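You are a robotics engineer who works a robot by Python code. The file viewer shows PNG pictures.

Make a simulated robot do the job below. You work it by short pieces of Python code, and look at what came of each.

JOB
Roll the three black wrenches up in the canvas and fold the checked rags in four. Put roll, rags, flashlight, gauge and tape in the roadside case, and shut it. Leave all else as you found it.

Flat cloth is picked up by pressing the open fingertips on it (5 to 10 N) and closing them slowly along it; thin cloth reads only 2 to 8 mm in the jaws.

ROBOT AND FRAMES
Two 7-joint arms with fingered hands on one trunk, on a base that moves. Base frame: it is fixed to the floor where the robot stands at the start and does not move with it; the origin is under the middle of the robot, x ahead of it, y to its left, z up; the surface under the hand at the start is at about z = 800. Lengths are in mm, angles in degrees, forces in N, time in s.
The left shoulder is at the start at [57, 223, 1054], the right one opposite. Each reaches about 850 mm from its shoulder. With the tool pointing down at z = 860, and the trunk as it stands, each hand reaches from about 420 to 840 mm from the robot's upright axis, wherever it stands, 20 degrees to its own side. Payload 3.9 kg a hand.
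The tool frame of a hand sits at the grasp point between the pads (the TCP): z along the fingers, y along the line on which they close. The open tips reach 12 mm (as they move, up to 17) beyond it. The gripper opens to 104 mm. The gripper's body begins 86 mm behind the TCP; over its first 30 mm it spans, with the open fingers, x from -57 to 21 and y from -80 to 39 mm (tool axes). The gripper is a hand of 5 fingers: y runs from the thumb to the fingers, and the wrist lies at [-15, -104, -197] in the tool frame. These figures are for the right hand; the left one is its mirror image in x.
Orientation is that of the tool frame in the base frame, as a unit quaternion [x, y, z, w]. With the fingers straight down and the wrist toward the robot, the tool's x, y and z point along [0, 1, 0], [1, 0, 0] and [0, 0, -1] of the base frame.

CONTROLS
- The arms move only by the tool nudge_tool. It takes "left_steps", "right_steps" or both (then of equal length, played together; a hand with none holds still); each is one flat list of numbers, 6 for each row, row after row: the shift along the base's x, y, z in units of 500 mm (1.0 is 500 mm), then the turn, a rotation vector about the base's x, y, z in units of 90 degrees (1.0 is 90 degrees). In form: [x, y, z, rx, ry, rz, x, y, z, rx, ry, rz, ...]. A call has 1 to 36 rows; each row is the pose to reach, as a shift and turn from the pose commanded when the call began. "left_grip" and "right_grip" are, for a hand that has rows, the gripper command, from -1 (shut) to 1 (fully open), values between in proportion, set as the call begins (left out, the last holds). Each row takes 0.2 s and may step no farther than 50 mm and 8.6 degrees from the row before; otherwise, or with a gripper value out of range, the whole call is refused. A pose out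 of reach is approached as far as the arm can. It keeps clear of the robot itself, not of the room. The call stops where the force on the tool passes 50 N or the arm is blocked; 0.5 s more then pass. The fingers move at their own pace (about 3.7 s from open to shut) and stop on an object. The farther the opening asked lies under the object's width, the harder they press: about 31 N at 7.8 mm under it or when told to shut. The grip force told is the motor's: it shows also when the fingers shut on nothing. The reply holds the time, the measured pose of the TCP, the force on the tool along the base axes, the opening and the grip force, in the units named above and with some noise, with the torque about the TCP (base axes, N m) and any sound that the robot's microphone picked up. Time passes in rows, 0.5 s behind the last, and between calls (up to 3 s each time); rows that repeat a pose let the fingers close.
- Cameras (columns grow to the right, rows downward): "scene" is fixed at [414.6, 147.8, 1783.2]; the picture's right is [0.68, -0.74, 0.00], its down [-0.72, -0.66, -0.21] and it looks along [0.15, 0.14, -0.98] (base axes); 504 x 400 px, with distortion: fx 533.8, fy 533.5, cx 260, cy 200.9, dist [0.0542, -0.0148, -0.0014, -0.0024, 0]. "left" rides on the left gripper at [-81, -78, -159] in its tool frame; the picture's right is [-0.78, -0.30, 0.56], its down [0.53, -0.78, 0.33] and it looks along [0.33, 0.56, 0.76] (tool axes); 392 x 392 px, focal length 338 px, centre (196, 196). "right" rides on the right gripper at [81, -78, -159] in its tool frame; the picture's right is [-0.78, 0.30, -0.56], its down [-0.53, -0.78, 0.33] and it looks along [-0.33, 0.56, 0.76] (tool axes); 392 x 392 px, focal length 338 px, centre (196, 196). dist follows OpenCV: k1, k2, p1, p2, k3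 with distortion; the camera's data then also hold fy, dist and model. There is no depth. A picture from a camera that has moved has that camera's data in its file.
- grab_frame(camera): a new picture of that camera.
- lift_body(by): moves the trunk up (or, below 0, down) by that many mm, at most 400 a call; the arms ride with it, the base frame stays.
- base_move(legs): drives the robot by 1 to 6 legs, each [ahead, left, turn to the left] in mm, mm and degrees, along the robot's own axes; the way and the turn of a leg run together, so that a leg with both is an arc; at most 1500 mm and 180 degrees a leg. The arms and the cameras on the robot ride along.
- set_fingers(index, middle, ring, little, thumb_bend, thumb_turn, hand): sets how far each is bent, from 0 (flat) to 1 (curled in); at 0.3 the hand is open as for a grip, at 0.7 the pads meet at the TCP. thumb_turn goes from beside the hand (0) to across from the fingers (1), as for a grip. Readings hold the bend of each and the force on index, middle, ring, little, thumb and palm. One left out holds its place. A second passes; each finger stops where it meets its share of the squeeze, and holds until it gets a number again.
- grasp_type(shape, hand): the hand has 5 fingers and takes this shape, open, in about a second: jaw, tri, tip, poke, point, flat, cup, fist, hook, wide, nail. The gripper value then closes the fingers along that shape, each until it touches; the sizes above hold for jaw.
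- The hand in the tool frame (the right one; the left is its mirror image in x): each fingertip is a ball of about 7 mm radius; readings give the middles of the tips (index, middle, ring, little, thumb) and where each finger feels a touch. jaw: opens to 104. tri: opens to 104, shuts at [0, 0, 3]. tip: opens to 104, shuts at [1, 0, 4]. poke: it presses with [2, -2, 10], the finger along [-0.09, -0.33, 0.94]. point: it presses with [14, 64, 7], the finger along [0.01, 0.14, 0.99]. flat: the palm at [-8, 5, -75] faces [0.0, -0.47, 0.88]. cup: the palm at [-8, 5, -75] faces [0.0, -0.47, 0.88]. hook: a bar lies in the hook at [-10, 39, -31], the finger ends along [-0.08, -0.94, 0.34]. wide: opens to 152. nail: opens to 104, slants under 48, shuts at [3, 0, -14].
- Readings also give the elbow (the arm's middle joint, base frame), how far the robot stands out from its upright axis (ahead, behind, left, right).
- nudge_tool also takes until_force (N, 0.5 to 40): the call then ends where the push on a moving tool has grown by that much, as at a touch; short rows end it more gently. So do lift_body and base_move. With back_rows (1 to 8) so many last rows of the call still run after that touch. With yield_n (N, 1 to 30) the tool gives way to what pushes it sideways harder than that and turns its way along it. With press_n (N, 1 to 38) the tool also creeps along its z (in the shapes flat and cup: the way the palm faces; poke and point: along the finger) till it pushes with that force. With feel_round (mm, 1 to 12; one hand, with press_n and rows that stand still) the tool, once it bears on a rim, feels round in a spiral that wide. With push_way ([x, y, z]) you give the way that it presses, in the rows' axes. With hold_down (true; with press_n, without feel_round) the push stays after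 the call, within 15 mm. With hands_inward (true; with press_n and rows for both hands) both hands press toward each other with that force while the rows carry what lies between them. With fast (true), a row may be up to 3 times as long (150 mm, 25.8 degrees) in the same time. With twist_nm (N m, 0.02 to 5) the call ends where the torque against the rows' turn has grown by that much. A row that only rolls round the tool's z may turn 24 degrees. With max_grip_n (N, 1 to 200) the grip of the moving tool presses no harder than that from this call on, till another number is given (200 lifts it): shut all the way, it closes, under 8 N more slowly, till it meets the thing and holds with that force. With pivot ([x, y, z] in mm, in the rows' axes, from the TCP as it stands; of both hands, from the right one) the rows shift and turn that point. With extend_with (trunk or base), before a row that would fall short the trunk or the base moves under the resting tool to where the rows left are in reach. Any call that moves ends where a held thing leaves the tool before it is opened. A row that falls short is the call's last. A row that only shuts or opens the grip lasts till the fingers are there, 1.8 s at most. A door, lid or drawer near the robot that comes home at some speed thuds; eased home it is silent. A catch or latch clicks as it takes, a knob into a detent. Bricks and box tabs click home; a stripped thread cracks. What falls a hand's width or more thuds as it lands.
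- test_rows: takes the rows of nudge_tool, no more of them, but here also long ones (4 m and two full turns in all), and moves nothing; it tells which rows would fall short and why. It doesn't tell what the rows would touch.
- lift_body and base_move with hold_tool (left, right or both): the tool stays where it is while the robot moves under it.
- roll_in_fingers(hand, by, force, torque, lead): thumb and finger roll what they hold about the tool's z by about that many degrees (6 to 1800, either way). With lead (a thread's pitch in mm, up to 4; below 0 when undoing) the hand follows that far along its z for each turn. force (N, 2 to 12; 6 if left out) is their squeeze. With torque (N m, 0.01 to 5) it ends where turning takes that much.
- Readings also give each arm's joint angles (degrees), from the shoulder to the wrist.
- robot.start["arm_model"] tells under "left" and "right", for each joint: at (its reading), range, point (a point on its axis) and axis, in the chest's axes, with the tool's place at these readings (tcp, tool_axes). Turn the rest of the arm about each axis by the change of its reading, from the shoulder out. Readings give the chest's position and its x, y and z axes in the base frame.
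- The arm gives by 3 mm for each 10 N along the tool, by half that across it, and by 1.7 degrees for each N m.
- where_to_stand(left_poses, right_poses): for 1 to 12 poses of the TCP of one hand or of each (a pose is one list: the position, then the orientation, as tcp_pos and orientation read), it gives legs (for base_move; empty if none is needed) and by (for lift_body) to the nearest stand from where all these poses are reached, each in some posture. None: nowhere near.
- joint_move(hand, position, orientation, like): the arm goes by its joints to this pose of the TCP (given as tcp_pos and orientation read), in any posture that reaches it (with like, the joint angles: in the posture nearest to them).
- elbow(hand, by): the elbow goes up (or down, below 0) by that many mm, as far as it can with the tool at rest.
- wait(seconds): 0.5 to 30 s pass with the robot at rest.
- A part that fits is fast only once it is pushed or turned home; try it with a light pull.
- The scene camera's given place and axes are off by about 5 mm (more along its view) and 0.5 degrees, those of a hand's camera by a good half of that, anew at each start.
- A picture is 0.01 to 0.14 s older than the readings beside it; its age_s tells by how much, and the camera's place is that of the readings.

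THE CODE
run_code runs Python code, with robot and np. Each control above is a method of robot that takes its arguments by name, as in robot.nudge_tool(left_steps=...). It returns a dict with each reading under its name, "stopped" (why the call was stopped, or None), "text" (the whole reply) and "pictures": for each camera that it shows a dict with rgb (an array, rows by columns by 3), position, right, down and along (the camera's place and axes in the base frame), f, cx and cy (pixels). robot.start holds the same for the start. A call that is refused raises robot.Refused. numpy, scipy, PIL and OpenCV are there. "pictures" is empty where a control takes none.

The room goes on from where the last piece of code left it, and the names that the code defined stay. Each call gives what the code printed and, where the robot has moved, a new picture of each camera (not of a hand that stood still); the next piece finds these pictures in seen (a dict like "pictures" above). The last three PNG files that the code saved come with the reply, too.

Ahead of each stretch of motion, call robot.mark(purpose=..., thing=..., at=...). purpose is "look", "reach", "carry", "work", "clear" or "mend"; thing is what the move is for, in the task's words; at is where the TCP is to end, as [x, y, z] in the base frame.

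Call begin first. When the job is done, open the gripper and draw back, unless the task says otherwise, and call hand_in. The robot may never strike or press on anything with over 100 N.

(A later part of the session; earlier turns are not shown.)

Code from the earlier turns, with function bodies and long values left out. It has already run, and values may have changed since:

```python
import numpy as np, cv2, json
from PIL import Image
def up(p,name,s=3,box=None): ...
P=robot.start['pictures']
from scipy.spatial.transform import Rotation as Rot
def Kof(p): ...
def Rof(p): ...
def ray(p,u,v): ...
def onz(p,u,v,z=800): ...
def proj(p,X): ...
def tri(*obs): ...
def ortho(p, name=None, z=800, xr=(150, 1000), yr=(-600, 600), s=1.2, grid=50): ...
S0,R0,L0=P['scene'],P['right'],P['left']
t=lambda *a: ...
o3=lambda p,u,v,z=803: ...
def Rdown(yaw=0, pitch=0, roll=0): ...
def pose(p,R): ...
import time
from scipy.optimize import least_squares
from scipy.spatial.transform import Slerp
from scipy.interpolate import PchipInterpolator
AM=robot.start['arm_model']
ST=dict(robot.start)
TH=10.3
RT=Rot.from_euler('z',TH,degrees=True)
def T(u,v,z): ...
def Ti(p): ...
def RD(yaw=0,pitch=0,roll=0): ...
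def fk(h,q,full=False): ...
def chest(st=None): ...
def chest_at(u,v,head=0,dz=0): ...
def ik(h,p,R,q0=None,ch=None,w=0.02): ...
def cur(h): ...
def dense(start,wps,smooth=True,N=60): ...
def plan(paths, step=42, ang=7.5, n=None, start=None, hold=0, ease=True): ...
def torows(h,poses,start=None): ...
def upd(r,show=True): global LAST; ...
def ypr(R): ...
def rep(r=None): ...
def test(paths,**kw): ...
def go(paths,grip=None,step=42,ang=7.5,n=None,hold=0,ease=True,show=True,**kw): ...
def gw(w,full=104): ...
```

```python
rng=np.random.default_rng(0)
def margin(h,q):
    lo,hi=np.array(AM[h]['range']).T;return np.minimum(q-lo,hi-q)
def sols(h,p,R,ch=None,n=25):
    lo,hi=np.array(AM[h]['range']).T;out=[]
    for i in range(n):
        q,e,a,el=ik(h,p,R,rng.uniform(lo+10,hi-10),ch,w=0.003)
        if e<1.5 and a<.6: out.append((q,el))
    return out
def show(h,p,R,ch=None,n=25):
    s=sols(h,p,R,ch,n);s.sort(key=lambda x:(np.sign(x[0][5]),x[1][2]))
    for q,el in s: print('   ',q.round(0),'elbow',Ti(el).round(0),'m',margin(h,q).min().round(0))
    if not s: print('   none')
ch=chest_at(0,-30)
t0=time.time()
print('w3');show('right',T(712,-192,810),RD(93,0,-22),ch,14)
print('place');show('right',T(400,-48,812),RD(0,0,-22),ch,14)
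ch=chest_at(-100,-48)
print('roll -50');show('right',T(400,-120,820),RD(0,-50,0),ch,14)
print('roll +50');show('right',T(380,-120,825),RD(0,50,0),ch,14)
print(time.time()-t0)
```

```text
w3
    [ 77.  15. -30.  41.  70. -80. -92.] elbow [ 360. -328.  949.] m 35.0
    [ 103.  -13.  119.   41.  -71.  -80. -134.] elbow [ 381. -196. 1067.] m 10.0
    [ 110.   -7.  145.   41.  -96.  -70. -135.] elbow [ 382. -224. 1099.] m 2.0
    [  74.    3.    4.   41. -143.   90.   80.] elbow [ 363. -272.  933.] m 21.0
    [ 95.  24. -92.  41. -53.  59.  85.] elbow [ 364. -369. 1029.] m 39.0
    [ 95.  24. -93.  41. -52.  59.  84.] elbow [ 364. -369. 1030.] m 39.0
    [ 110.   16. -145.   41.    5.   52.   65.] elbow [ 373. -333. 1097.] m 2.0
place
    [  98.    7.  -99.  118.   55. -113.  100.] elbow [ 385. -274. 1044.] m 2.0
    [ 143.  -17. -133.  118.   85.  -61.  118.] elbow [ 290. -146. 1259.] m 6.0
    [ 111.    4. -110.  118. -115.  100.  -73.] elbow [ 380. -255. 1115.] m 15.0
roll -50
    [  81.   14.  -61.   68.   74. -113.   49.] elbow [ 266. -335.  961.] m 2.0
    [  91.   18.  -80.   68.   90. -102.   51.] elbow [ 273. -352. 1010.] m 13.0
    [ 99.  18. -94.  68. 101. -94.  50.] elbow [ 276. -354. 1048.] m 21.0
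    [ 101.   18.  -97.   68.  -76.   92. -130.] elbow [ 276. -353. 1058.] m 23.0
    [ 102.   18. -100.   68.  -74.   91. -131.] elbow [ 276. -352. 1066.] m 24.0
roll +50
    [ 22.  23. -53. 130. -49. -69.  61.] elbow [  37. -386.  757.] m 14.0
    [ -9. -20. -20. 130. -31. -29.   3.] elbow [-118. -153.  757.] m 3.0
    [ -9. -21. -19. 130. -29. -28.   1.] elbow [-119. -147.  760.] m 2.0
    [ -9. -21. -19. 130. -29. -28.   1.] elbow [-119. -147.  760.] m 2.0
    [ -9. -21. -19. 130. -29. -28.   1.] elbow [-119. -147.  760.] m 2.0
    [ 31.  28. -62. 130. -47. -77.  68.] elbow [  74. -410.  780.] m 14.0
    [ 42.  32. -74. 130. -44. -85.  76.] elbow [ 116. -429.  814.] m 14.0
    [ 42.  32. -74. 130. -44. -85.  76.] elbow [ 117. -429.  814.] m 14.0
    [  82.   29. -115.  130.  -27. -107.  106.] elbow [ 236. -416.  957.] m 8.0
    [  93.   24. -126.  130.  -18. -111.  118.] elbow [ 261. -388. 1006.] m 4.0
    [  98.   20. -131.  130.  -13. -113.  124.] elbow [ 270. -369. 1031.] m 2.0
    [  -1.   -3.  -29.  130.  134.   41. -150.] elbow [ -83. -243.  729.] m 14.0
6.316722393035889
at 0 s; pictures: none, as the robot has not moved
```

```python
def avg(cam,n=6):
    ps=[robot.grab_frame(camera=cam)['pictures'][cam] for i in range(n)]
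    p=dict(ps[-1]);p['rgb']=np.mean([q['rgb'].astype(float) for q in ps],0).round().astype(np.uint8);return p
def gam(p,g=.6):
    q=dict(p);q['rgb']=(255*(p['rgb']/255.)**g).astype(np.uint8);return q
R0=avg('right');S0=avg('scene');L0=avg('left')
up(gam(R0),'a.png',7,(55,95,195,260))
up(gam(L0),'b.png',7,(245,170,392,330))
ortho(gam(S0,.8),'c.png',z=806,xr=(280,880),yr=(-130,480),s=2,grid=50)
ch=chest_at(0,0)
q0=np.array(ST['right_joint angles'])
for roll in (-15,-20):
    print(roll,ik('right',T(712,-192,810),RD(93,0,roll),[90,22,-70,41,105,-68,-94],ch))
    print(roll,ik('right',T(708,-105,810),RD(83,0,roll),[90,22,-70,41,105,-68,-94],ch))
qe=ik('right',T(690,-192,1000),RD(93,0,-20),[110,22,-70,41,105,-68,-94],ch);print(qe)
for s in np.linspace(0,1,11):
    P_,A=fk('right',q0+(qe[0]-q0)*s);print(Ti(ch[0]+ch[1]@P_))
print('left place');show('left',T(390,-48,825),RD(0,0,0),ch,14)
print('left pick');show('left',T(504,255,810),RD(2,5,0),ch,14)
```

```text
-15 (array([  92. ,   14.2,  -68.6,   16.2,  107.7,  -78.1, -101.7]), np.float64(0.0), np.float64(0.0), array([ 423.4, -212.4, 1019.5]))
-15 (array([ 89.2,  17.4, -73.6,  41.6, 101.9, -62.8, -72.1]), np.float64(0.0), np.float64(0.0), array([ 420.4, -231. , 1002.7]))
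-20 (array([ 88.4,  22.8, -68.9,  34.8, 107.2, -70.7, -96. ]), np.float64(0.0), np.float64(0.0), array([ 416.6, -262.2, 1001.8]))
-20 (array([ 87.8,  21.4, -74.2,  50.5,  98.4, -57.3, -69.2]), np.float64(0.0), np.float64(0.0), array([ 417. , -253.5,  996.2]))
(array([106.6,  25.9, -71.8,  40.6, 110.7, -83.1, -82.4]), np.float64(0.0), np.float64(0.0), array([ 414.5, -278.8, 1097.7]))
[ 525.4  -29.7 1061. ]
[ 491.6   48.5 1071. ]
[ 474.   107.8 1139.6]
[ 499.6  124.  1242.8]
[ 573.6   85.  1335.9]
[ 675.6    0.2 1375.5]
[ 769.8 -101.5 1341.2]
[ 823.2 -184.5 1246. ]
[ 820.5 -224.1 1129.5]
[ 768.7 -219.2 1037.5]
[ 690. -192. 1000.]
left place
    [  82.    8.  -82.  121.   40. -113.   98.] elbow [370. 250. 956.] m 2.0
    [  82.    8.  -82.  121.   40. -113.   98.] elbow [370. 250. 956.] m 2.0
    [  82.    8.  -82.  121.   40. -113.   98.] elbow [370. 250. 956.] m 2.0
    [  82.    8.  -82.  121.   40. -113.   98.] elbow [370. 250. 956.] m 2.0
    [  82.    8.  -82.  121.   40. -113.   98.] elbow [370. 250. 956.] m 2.0
    [  82.    8.  -82.  121.   40. -113.   98.] elbow [370. 250. 956.] m 2.0
    [ 121.    3. -113.  121.   64.  -79.  124.] elbow [ 367.  222. 1165.] m 23.0
left pick
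    [  35.  -14.   18.  124.   -9. -103.  -22.] elbow [214. 150. 774.] m 9.0
    [ 34.  35. -14. 124.  26. -95.  31.] elbow [187. 406. 813.] m 20.0
    [ 50.  57. -42. 124.  37. -81.  53.] elbow [194. 490. 918.] m 20.0
    [ 52.  58. -45. 124.  38. -80.  55.] elbow [195. 493. 925.] m 20.0
    [-34. 145.  15. 124.  32. -36. 120.] elbow [ 260.  407. 1236.] m 2.0
    [  87.   65.  -87.  124. -138.   68. -110.] elbow [ 209.  513. 1021.] m 20.0
    [ 119.   61. -125.  124. -137.   57.  -97.] elbow [ 224.  503. 1100.] m 20.0
    [ 134.   53. -145.  124. -138.   49.  -85.] elbow [ 237.  478. 1158.] m 2.0
    [ -39.  135.   24.  124. -141.   42.  -75.] elbow [ 247.  450. 1196.] m 12.0
    [ -34.  145.   15.  124. -148.   36.  -60.] elbow [ 260.  407. 1236.] m 2.0
at 0 s; pictures: a.png, b.png, c.png
```

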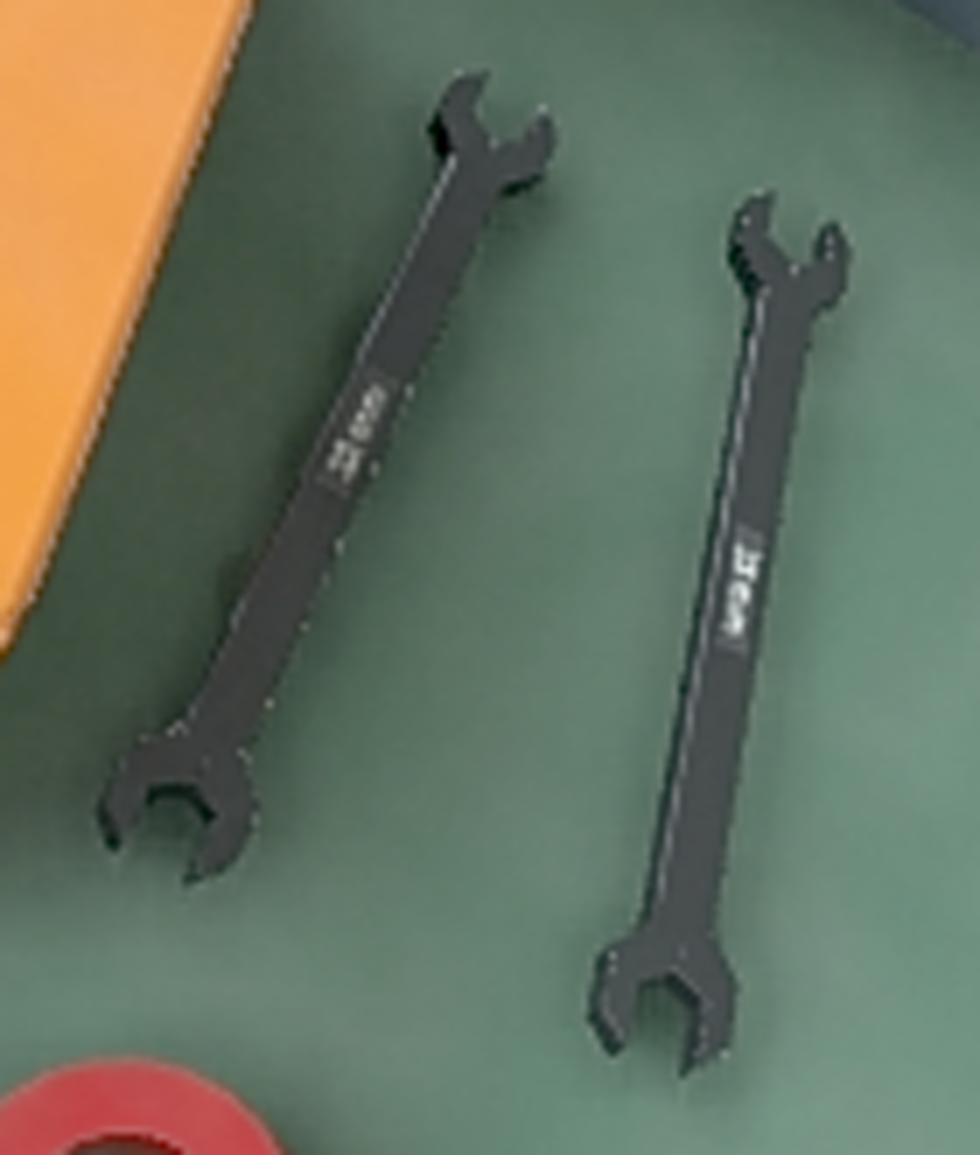

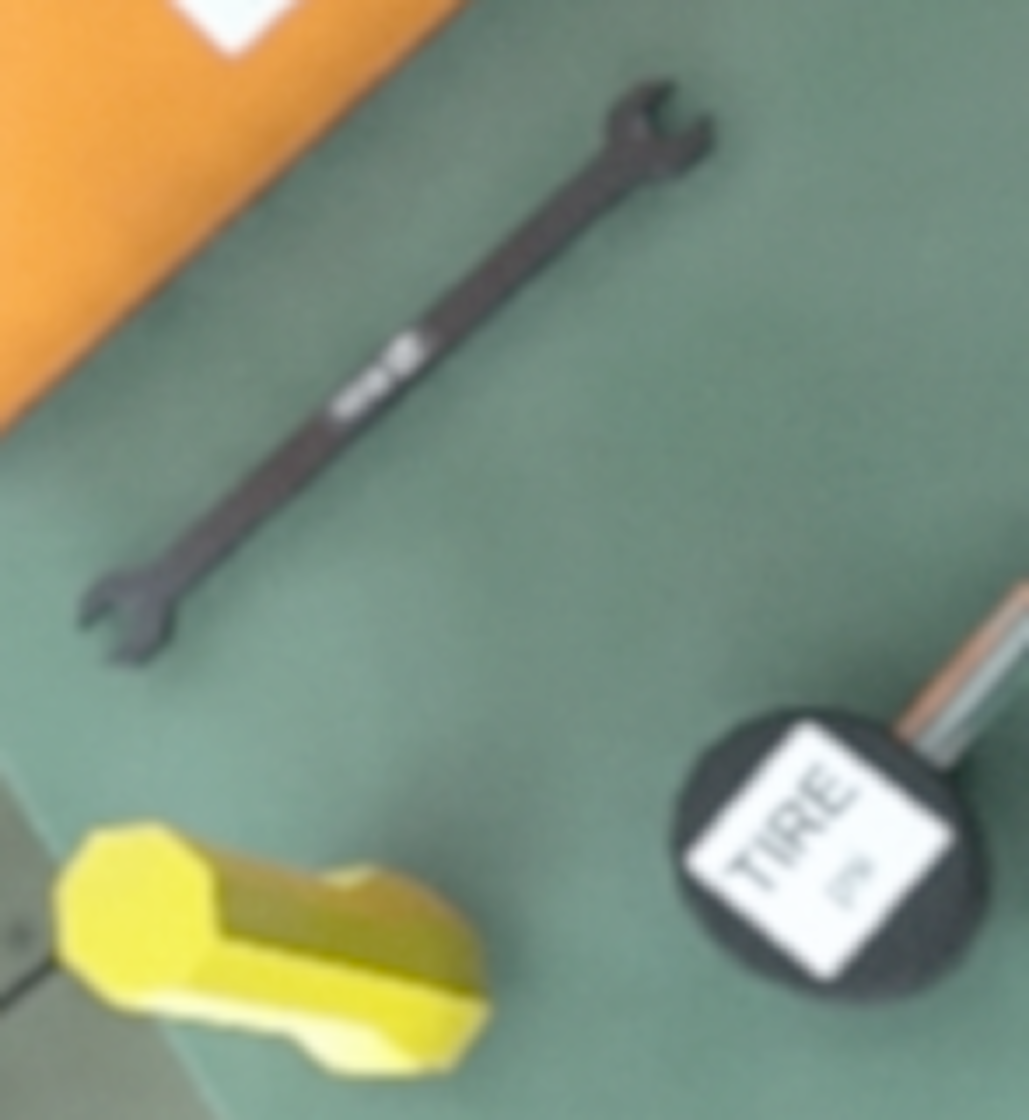

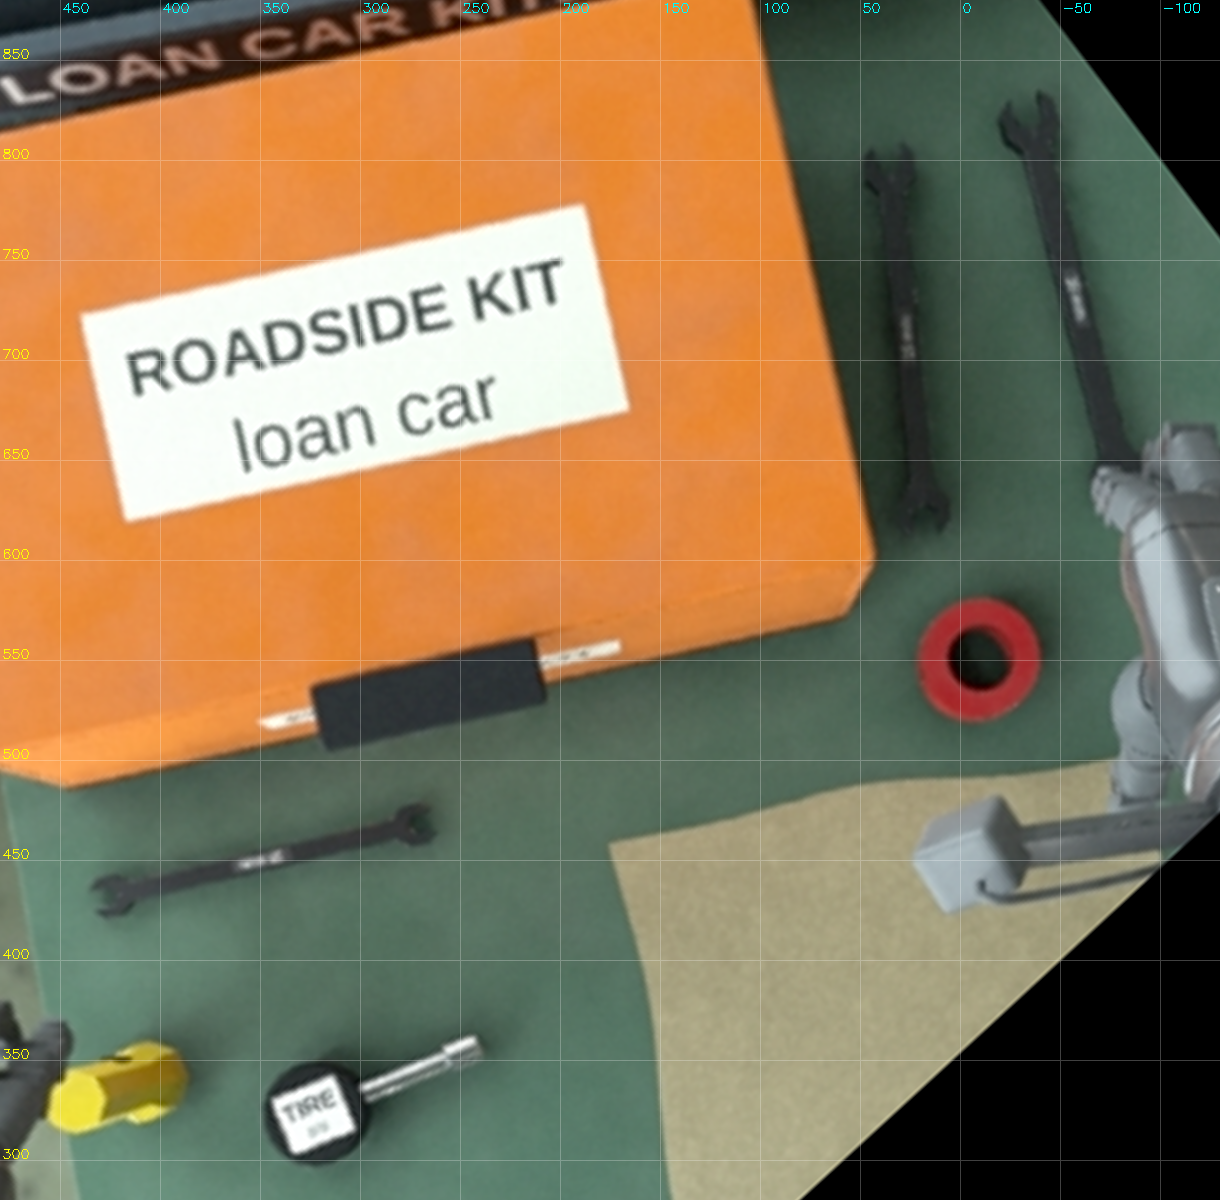

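```python
def mark(purpose,thing,at): robot.mark(purpose=purpose,thing=thing,at=[float(round(x,1)) for x in at])
mark('reach','largest black wrench',T(710,-192,810))
r=upd(robot.base_move(legs=[[0,0,20]]));print(r['robot x, y, heading'],r['chest position'],r['stands out'])
r=upd(robot.grasp_type(shape='nail',hand='right'));print(r['right_fingertips'])
qe=ik('right',T(695,-200,1000),RD(93,0,-8),[110,22,-70,41,105,-68,-94]);print(qe)
print(ik('right',T(710,-192,810),RD(93,0,-8),qe[0]))
```

```text
t 1.3 stopped: None
  L uvz [ 259.3  400.6 1144.1] ypr [ 9.7 -0.  -0.2] F [-0.2, 0.3, 0.5] w 103.5 g 0.0 ff [0.1, 0.0, 0.0, 0.1, 0.1, 0.0]
  R uvz [ 522.2   61.1 1060.7] ypr [ 9.7 -0.2 -0.1] F [-0.2, 0.5, 0.0] w 103.7 g 0.2 ff [0.1, 0.0, 0.1, 0.0, 0.0, 0.0]
[-0.8, 1.7, 20.1] [15.9, 8.2, 1059.4] [600.0, 420.0, 610.0, 390.0]
t 2.2 stopped: None
  L uvz [ 260.1  400.  1144.1] ypr [ 9.7 -0.1 -0.1] F [-0.1, -0.1, 0.1] w 103.5 g 0.1 ff [0.0, 0.0, 0.1, 0.1, 0.0, 0.1]
  R uvz [ 522.7   60.4 1060.5] ypr [ 9.7 -0.2 -0.1] F [-0.1, 0.0, 0.0] w 103.3 g 0.1 ff [0.1, 0.0, 0.1, 0.0, 0.1, 0.1]
[[1.1, 58.5, 2.4], [-9.4, -4.0, -45.1], [-25.4, -7.3, -52.4], [-36.8, -10.0, -56.5], [0.3, -59.0, 1.7]]
(array([109. ,  31.9, -72.2,  29.9, 110.6, -96.3, -81.2]), np.float64(0.0), np.float64(0.0), array([ 449.2, -241.3, 1107.6]))
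(array([ 90. ,  32.1, -71.9,  31.3, 111.5, -80.8, -91.1]), np.float64(0.0), np.float64(0.0), array([ 451.1, -241.4, 1012.9]))
at 2 s; pictures: scene, right, left
```

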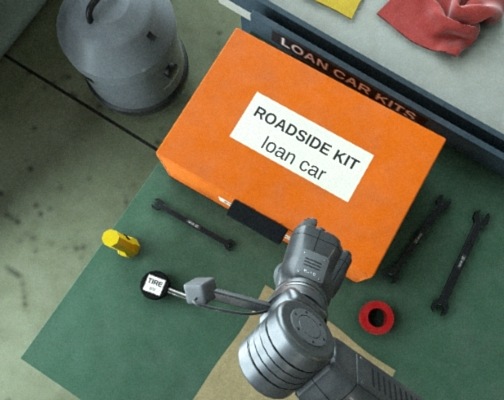

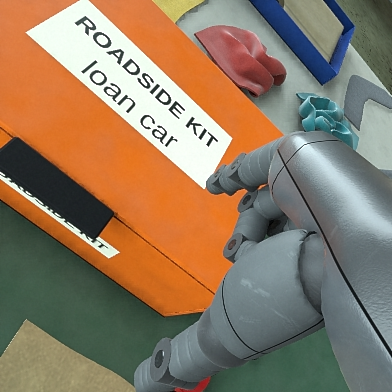

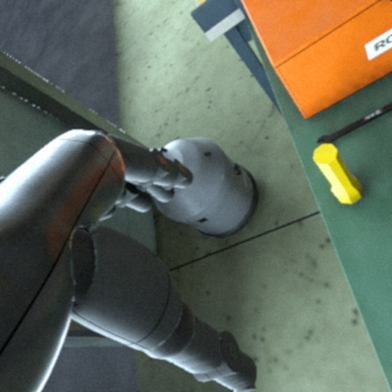

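```python
S1=avg('scene');R1=avg('right');L1=avg('left')
def jm(h,p,R,like=None):
    kw=dict(hand=h,position=[float(x) for x in p],orientation=[float(x) for x in R.as_quat()])
    if like is not None: kw['like']=[float(x) for x in like]
    return upd(robot.joint_move(**kw))
tg=T(695,-200,1010)
qe=ik('right',tg,RD(93,0,-8),[110,22,-70,41,105,-68,-94]);print(qe)
try:
    r=jm('right',tg,RD(93,0,-8),qe[0]);print(r['right_joint angles'],r['right_elbow'])
except robot.Refused as e: print('refused',e)
```

```text
(array([110.2,  30.8, -72.1,  27.6, 110.2, -97.6, -81.7]), np.float64(0.0), np.float64(0.0), array([ 448.8, -235.2, 1114.4]))
t 8.5 stopped: None
  L uvz [ 260.4  399.5 1144.2] ypr [ 9.7 -0.1 -0.1] F [0.0, -0.1, -0.1] w 103.5 g 0.1 ff [0.0, 0.1, 0.0, 0.0, 0.1, 0.0]
  R uvz [ 695.4 -200.3 1009.9] ypr [92.9  0.1 -8.1] F [0.2, -0.2, 0.0] w 104.0 g 0.2 ff [0.0, 0.1, 0.0, 0.0, 0.0, 0.0]
[109.5, 31.2, -68.9, 28.8, 107.7, -98.0, -80.9] [449.0, -238.0, 1111.0]
at 9 s; pictures: scene, right
```

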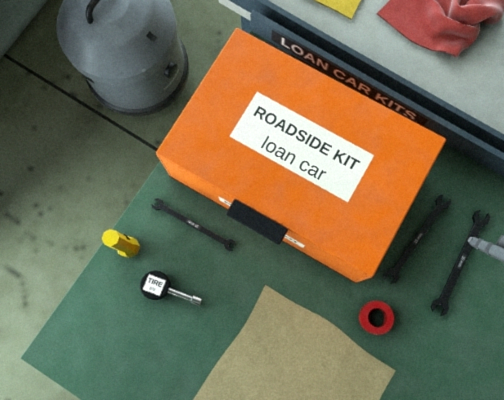

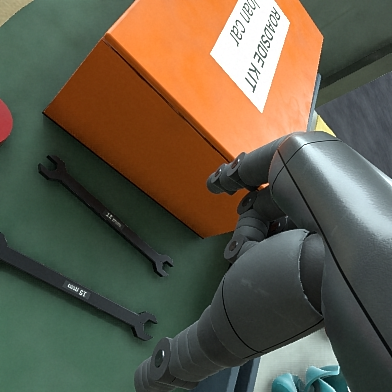

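```python
R2=avg('right');S2=avg('scene')
def ort(p,name=None,z=803,ur=(150,950),vr=(-600,450),s=1.2,grid=50,g=1):
    H=int((ur[1]-ur[0])*s);W=int((vr[1]-vr[0])*s)
    us=ur[1]-(np.arange(H)+.5)/s; vs=vr[1]-(np.arange(W)+.5)/s
    UU,VV=np.meshgrid(us,vs,indexing='ij')
    uv=proj(p,RT.apply(np.stack([UU.ravel(),VV.ravel(),np.full(UU.size,z)],1))).astype(np.float32)
    im=cv2.remap(gam(p,g)['rgb'] if g!=1 else p['rgb'],uv[:,0].reshape(H,W),uv[:,1].reshape(H,W),cv2.INTER_CUBIC)
    if grid:
        ov=im.copy()
        U=range(int(np.ceil(ur[0]/grid))*grid,ur[1],grid);V=range(int(np.ceil(vr[0]/grid))*grid,vr[1],grid)
        for x in U: r=int((ur[1]-x)*s);cv2.line(ov,(0,r),(W,r),(255,255,255),1)
        for y in V: c=int((vr[1]-y)*s);cv2.line(ov,(c,0),(c,H),(255,255,255),1)
        im=cv2.addWeighted(im,.75,ov,.25,0)
        for x in U: r=int((ur[1]-x)*s);cv2.putText(im,str(x),(2,r-2),0,.42,(255,255,0),1)
        for y in V: c=int((vr[1]-y)*s);cv2.putText(im,str(y),(c+2,12),0,.42,(0,255,255),1)
    if name: Image.fromarray(im).save(name)
    return im
def cat(name,ims,ax=1): Image.fromarray(np.concatenate(ims,ax)).save(name)
cat('a.png',[ort(p,z=806,ur=(560,840),vr=(-230,-70),s=3.2,grid=20,g=.7) for p in (S2,R0,R2)])
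up(gam(R2,.7),'b.png',3);up(gam(R1,.8),'c.png',3)
```

```text
at 9 s; pictures: a.png, b.png, c.png
```

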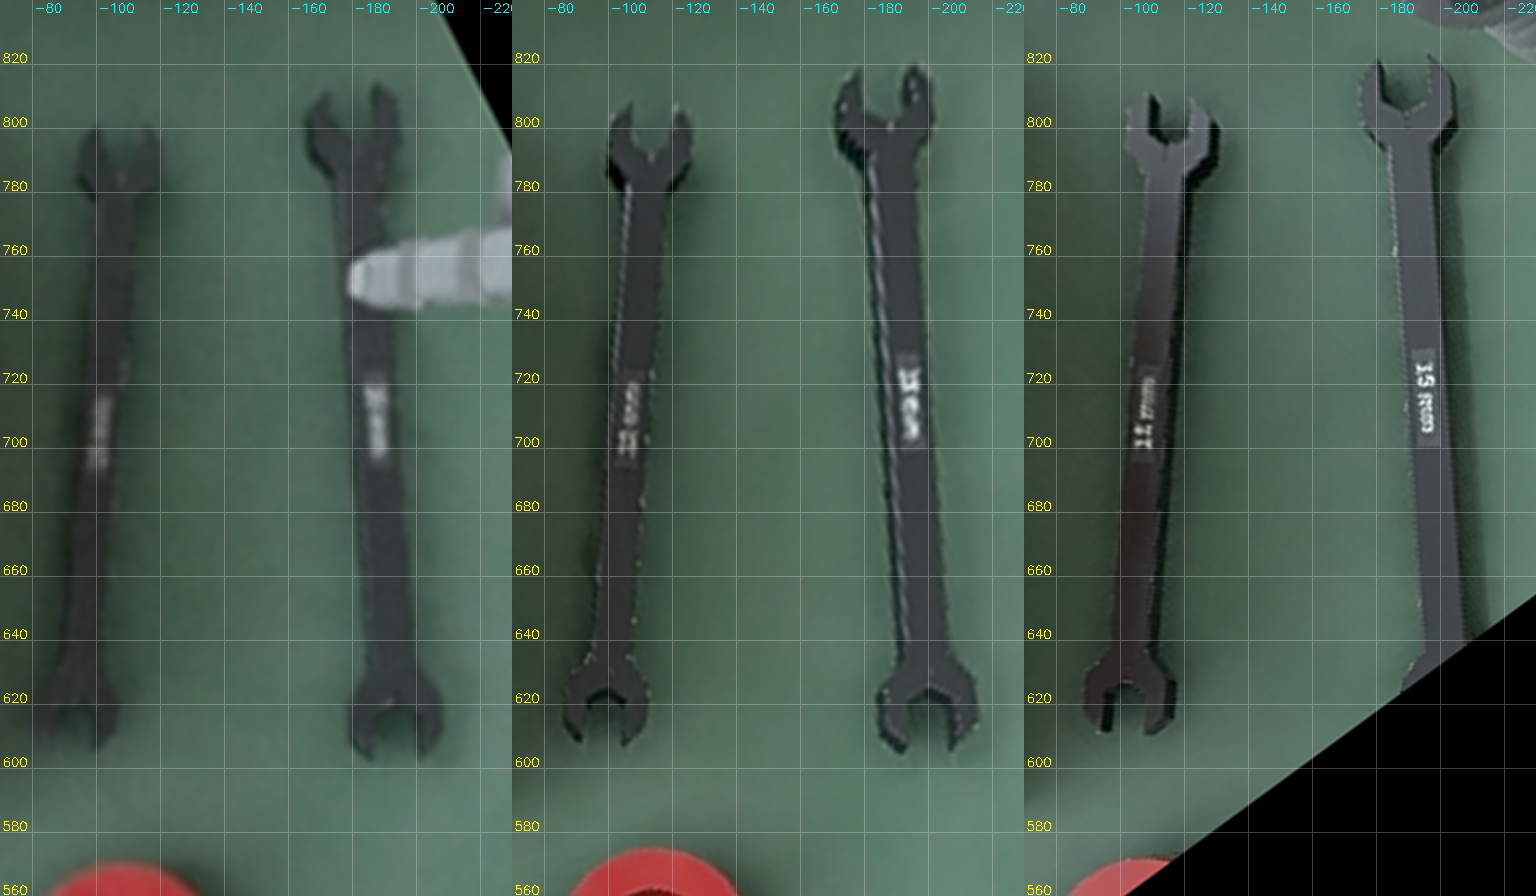

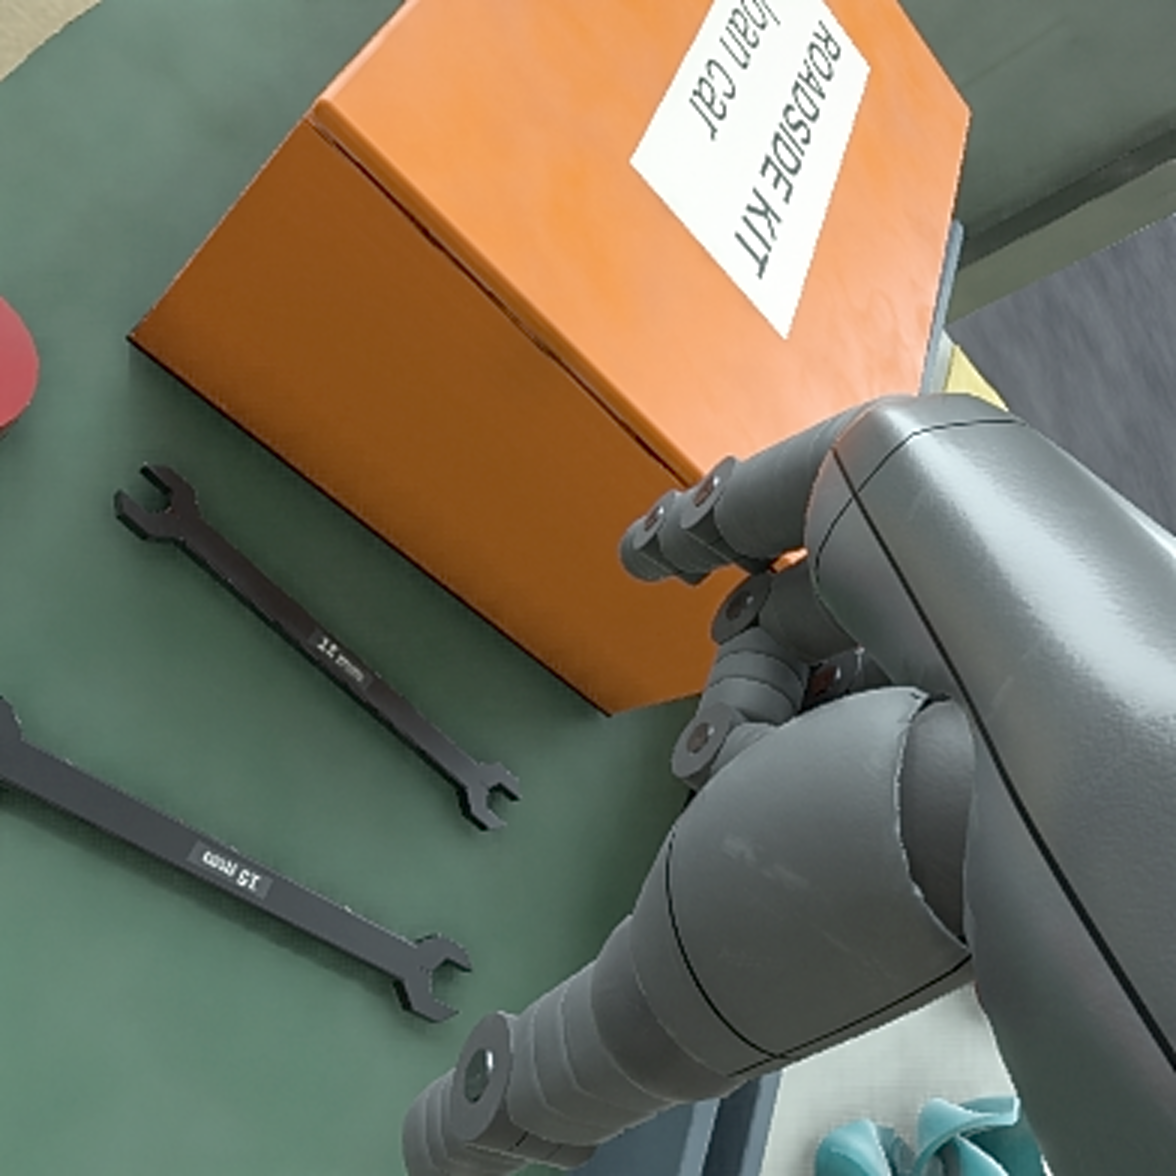

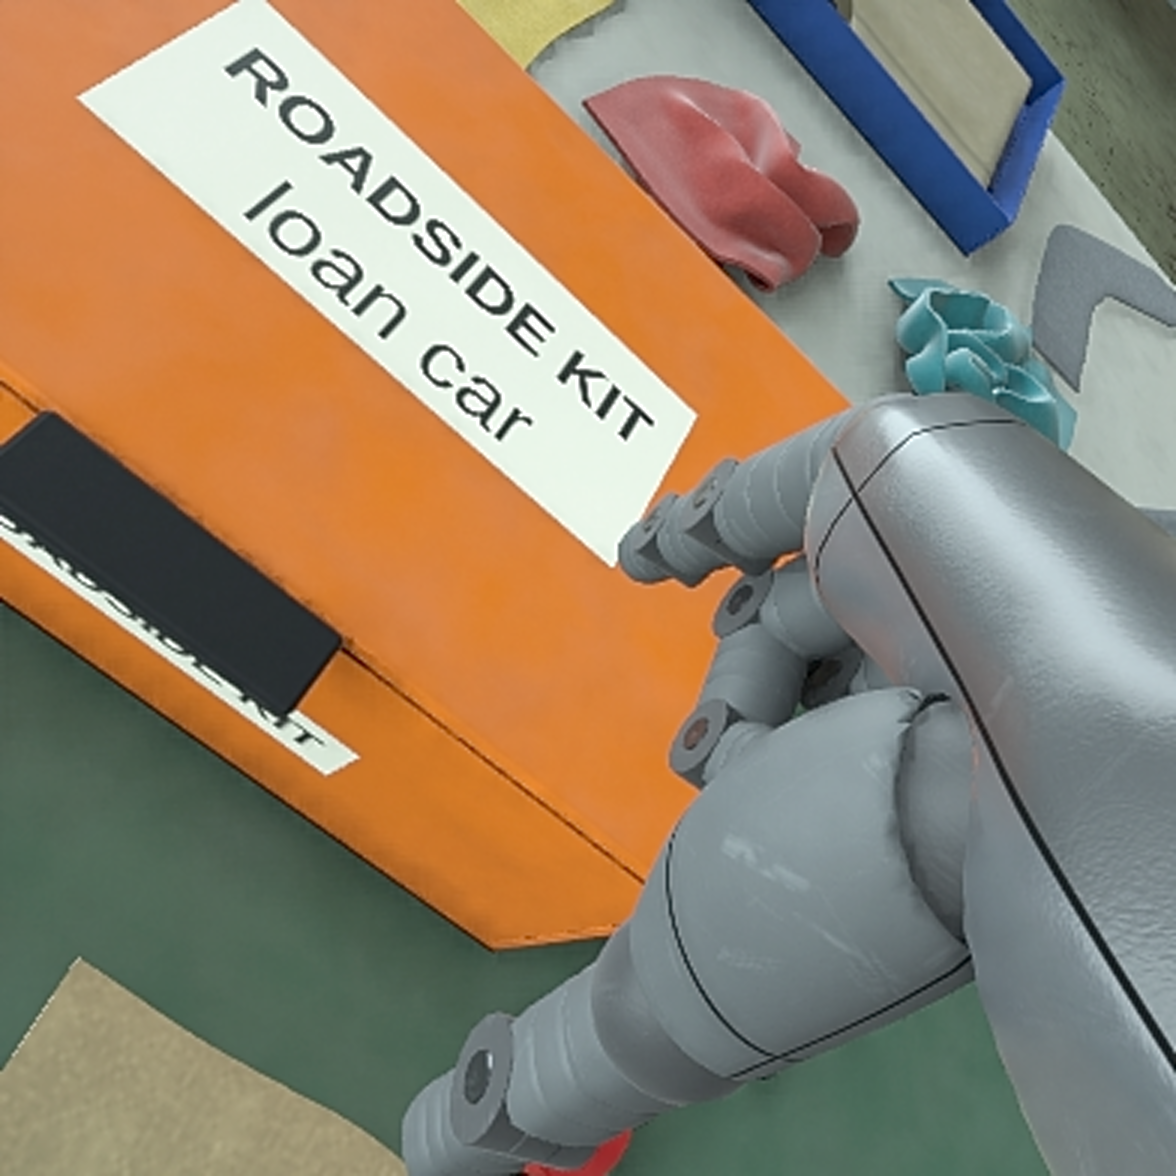

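```python
r=go({'right':[(T(712,-195,900),RD(94,0,-8)),(T(713,-195,838),RD(94,0,-8))]},grip={'right':gw(26)},step=22,hold=3)
print(r['right_fingertips'],r['right_joint angles'])
R3=avg('right',3)
def tips(h):
    p,R=cur(h);return np.array([Ti(p+R.apply(x)) for x in ST[h+'_fingertips']])
print(tips('right'))
cat('a.png',[ort(p,z=806,ur=(620,840),vr=(-260,-70),s=3.2,grid=20,g=.7) for p in (R2,R3)])
up(gam(R3,.7),'b.png',2.5)
```

```text
t 11.0 stopped: None
  L uvz [ 260.4  399.5 1144.2] ypr [ 9.7 -0.1 -0.1] F [0.0, 0.0, -0.1] w 103.5 g 0.1 ff [0.0, 0.1, 0.0, 0.0, 0.1, 0.0]
  R uvz [ 712.3 -195.5  838.3] ypr [94.   0.1 -7.9] F [0.0, -0.1, 0.1] w 26.0 g 0.1 ff [0.0, 0.0, 0.0, 0.1, 0.0, 0.1]
   ["right joints allow a turn about the tool's z of: [200.0, 0.0]"]
[[2.3, 19.5, -13.2], [-10.5, -3.6, -47.0], [-24.7, -7.2, -55.4], [-35.6, -8.0, -61.5], [3.2, -21.5, -15.2]] [92.4, 31.3, -68.6, 29.4, 108.4, -85.1, -91.1]
[[ 706.9 -176.4  851.1]
 [ 716.5 -198.9  886.3]
 [ 729.7 -201.6  896.6]
 [ 739.7 -201.7  904.1]
 [ 708.6 -217.3  852.9]]
at 11 s; pictures: scene, right, a.png, b.png
```

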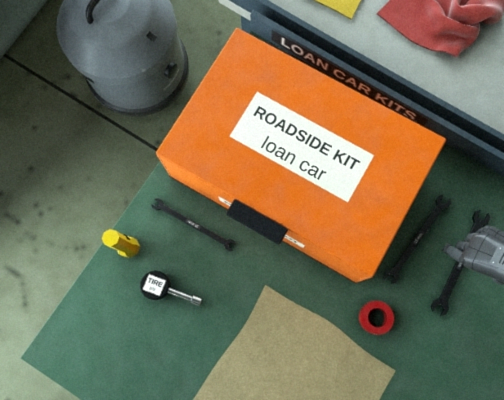

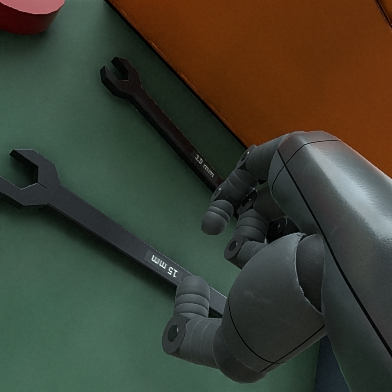

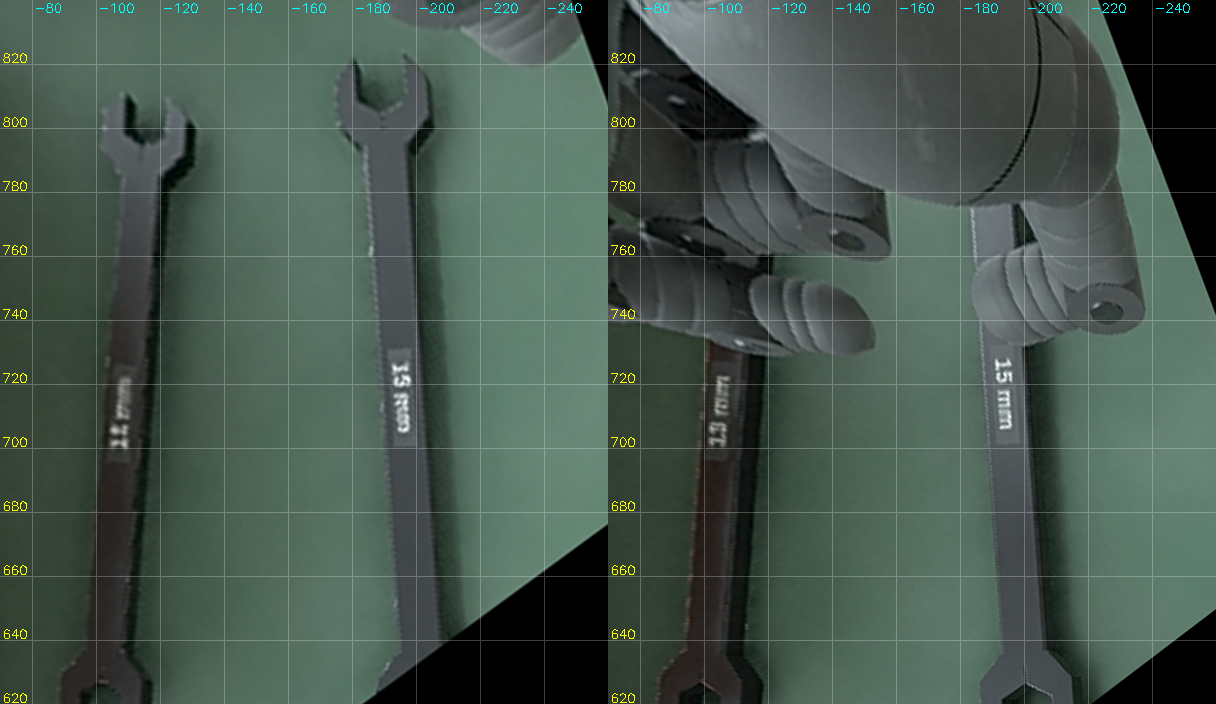

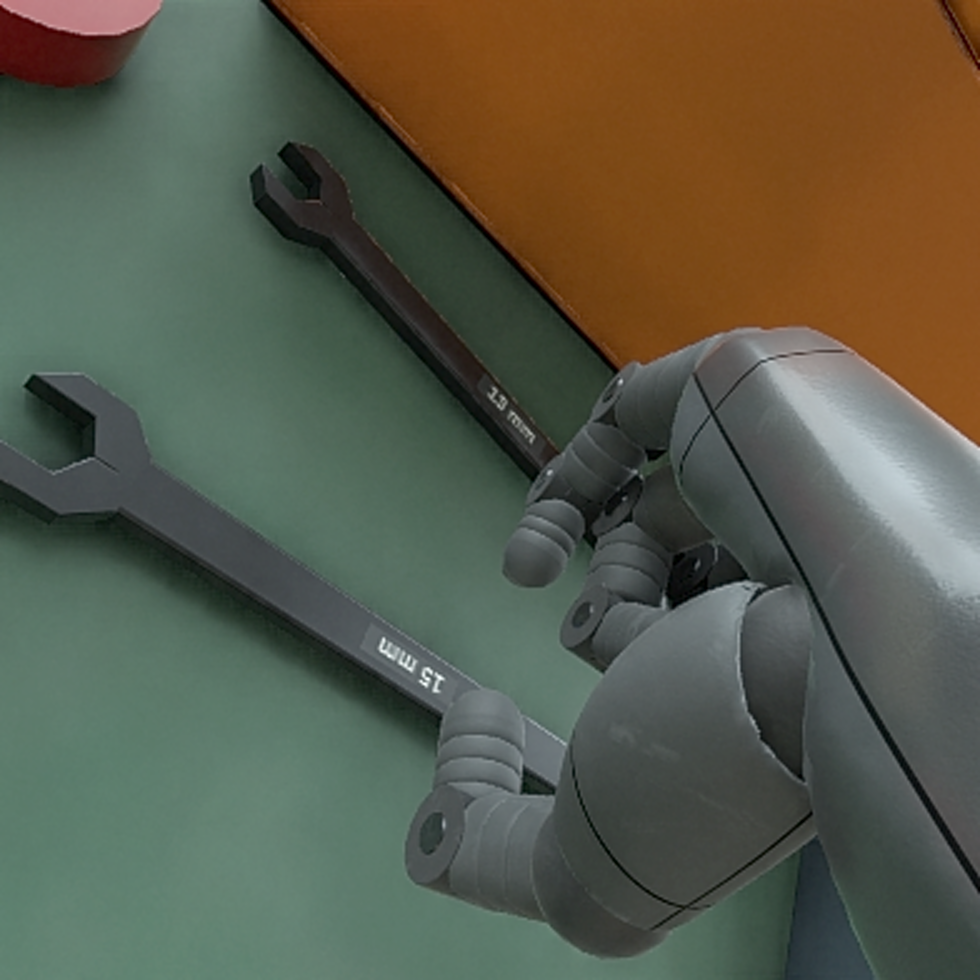

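```python
def touch(hs,dz=25,f=3,step=3,**kw):
    hs=[hs] if isinstance(hs,str) else hs
    return go({h:[(cur(h)[0]+[0,0,-dz],cur(h)[1])] for h in hs},step=step,ease=False,until_force=f,**kw)
def stay(hs,n,grip=None,show=True,**kw):
    hs=[hs] if isinstance(hs,str) else hs
    a={h+'_steps':[0.]*(6*n) for h in hs}
    if grip is not None:
        for h in hs: a[h+'_grip']=float(grip[h] if isinstance(grip,dict) else grip)
    return upd(robot.nudge_tool(**a,**kw),show)
Rw=RD(94,0,-8)
r=go({'right':[(T(717,-193,820),Rw),(T(717.5,-193,805),Rw),(T(717.5,-193,785),Rw)]},step=5,ease=False,until_force=3)
print(tips('right'))
R4=avg('right',2);up(gam(R4,.7),'b.png',2.5)
```

```text
t 13.8 stopped: stopped in row 11 (right hand): the force on the tool changed by as much as was asked; the commanded pose now lies on the row's line, as far along as the tool got
  L uvz [ 260.4  399.7 1144.1] ypr [ 9.7 -0.2  0. ] F [0.1, 0.0, 0.1] w 103.5 g 0.1 ff [0.0, 0.1, 0.0, 0.0, 0.0, 0.1]
  R uvz [ 717.6 -191.6  794. ] ypr [94.   0.1 -7.9] F [-0.1, 0.1, 1.6] w 26.2 g 0.1 ff [1.5, 0.0, 0.0, 0.1, 0.0, 0.0]
   ["right joints allow a turn about the tool's z of: [200.0, 0.0]", "stopped in row 11 (right hand): the force on the tool changed by as much as was asked; the commanded pose now lies on the row's line, as far along as the tool got"]
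[[ 712.9 -171.7  807.1]
 [ 721.8 -195.   842. ]
 [ 735.  -197.7  852.3]
 [ 745.  -197.8  859.8]
 [ 713.9 -213.4  808.6]]
at 14 s; pictures: scene, right, b.png
```

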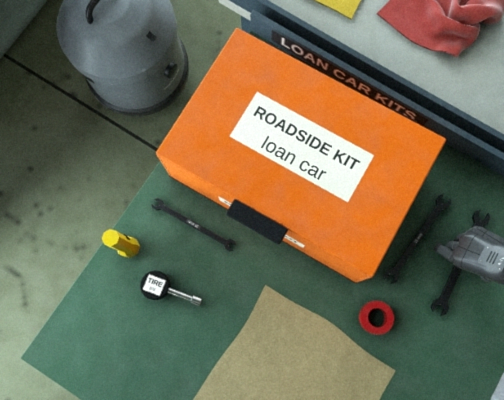

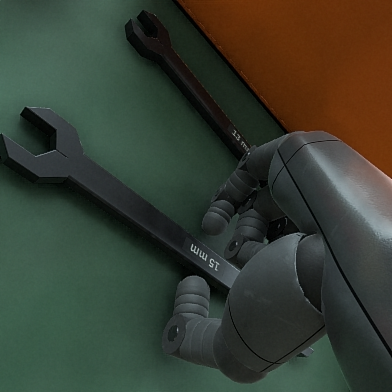

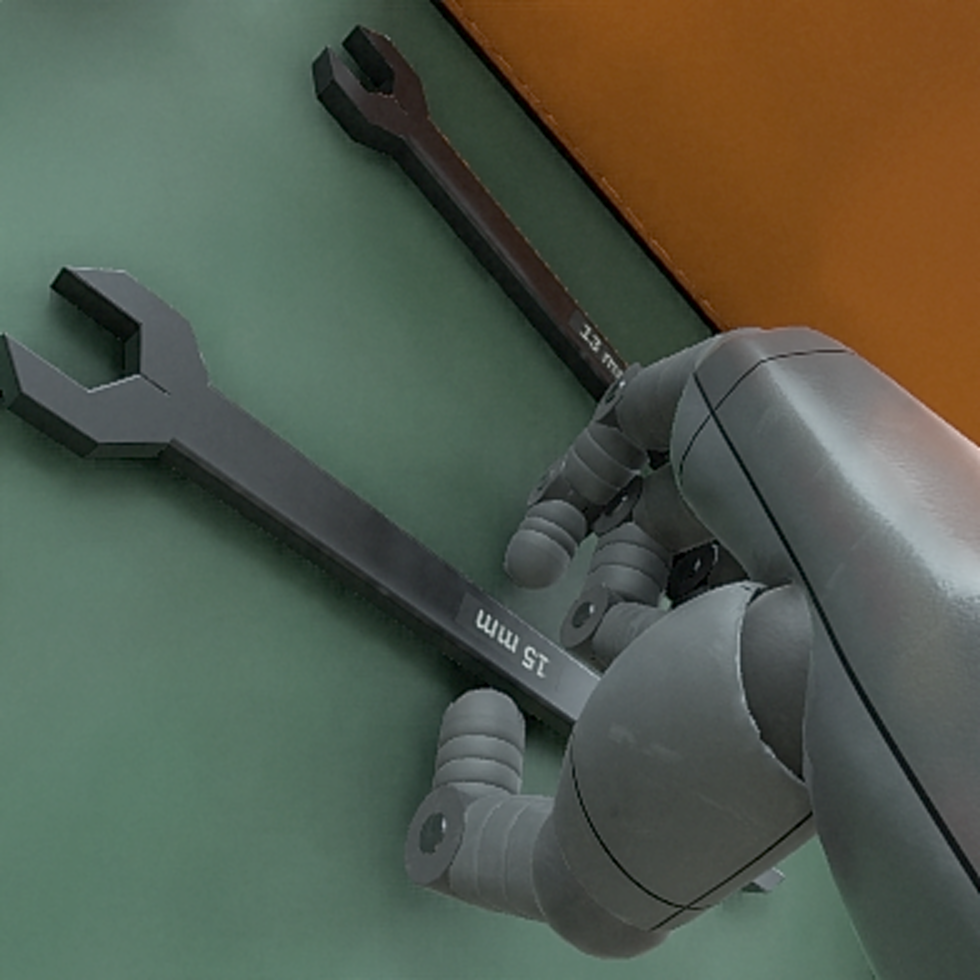

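```python
r=stay('right',3,-1,max_grip_n=14,press_n=3);print(tips('right'))
mark('carry','largest black wrench',T(392,-48,800))
p,R=cur('right')
r=go({'right':[(p+[0,0,30],R)]},step=8,ease=False,hold=2);print(r['right_wrist_torque'],tips('right'))
R5=avg('right',2);up(gam(R5,.7),'b.png',2.5)
```

```text
t 16.1 stopped: None
  L uvz [ 260.4  399.8 1144.1] ypr [ 9.7 -0.1 -0.1] F [0.0, 0.0, 0.0] w 103.5 g 0.1 ff [0.0, 0.0, 0.0, 0.0, 0.0, 0.0]
  R uvz [ 717.7 -191.6  793.9] ypr [94.   0.1 -7.9] F [-0.1, -0.5, 3.3] w 10.5 g 13.8 ff [13.3, 0.1, 0.0, 0.0, 12.2, 0.1]
   ["right joints allow a turn about the tool's z of: [200.0, 0.0]"]
[[ 711.4 -181.1  807.1]
 [ 718.8 -195.1  852.4]
 [ 733.  -196.1  860.7]
 [ 745.1 -196.8  868.1]
 [ 713.6 -206.   808. ]]
t 17.5 stopped: None
  L uvz [ 260.6  399.4 1144.3] ypr [ 9.7 -0.2  0. ] F [-0.5, 0.1, -0.1] w 103.5 g 0.0 ff [0.0, 0.0, 0.0, 0.0, 0.1, 0.0]
  R uvz [ 718.5 -191.9  822.7] ypr [94.  -0.1 -7.9] F [0.0, 0.0, -2.0] w 9.7 g 14.0 ff [10.6, 0.1, 0.0, 0.1, 10.4, 0.1]
   ["right joints allow a turn about the tool's z of: [200.0, 0.0]"]
[0.0, -0.01, 0.0] [[ 712.2 -181.4  835.9]
 [ 719.1 -195.4  883. ]
 [ 735.3 -196.3  892. ]
 [ 745.3 -195.7  897.6]
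 [ 714.4 -206.3  836.9]]
at 18 s; pictures: scene, right, b.png
```

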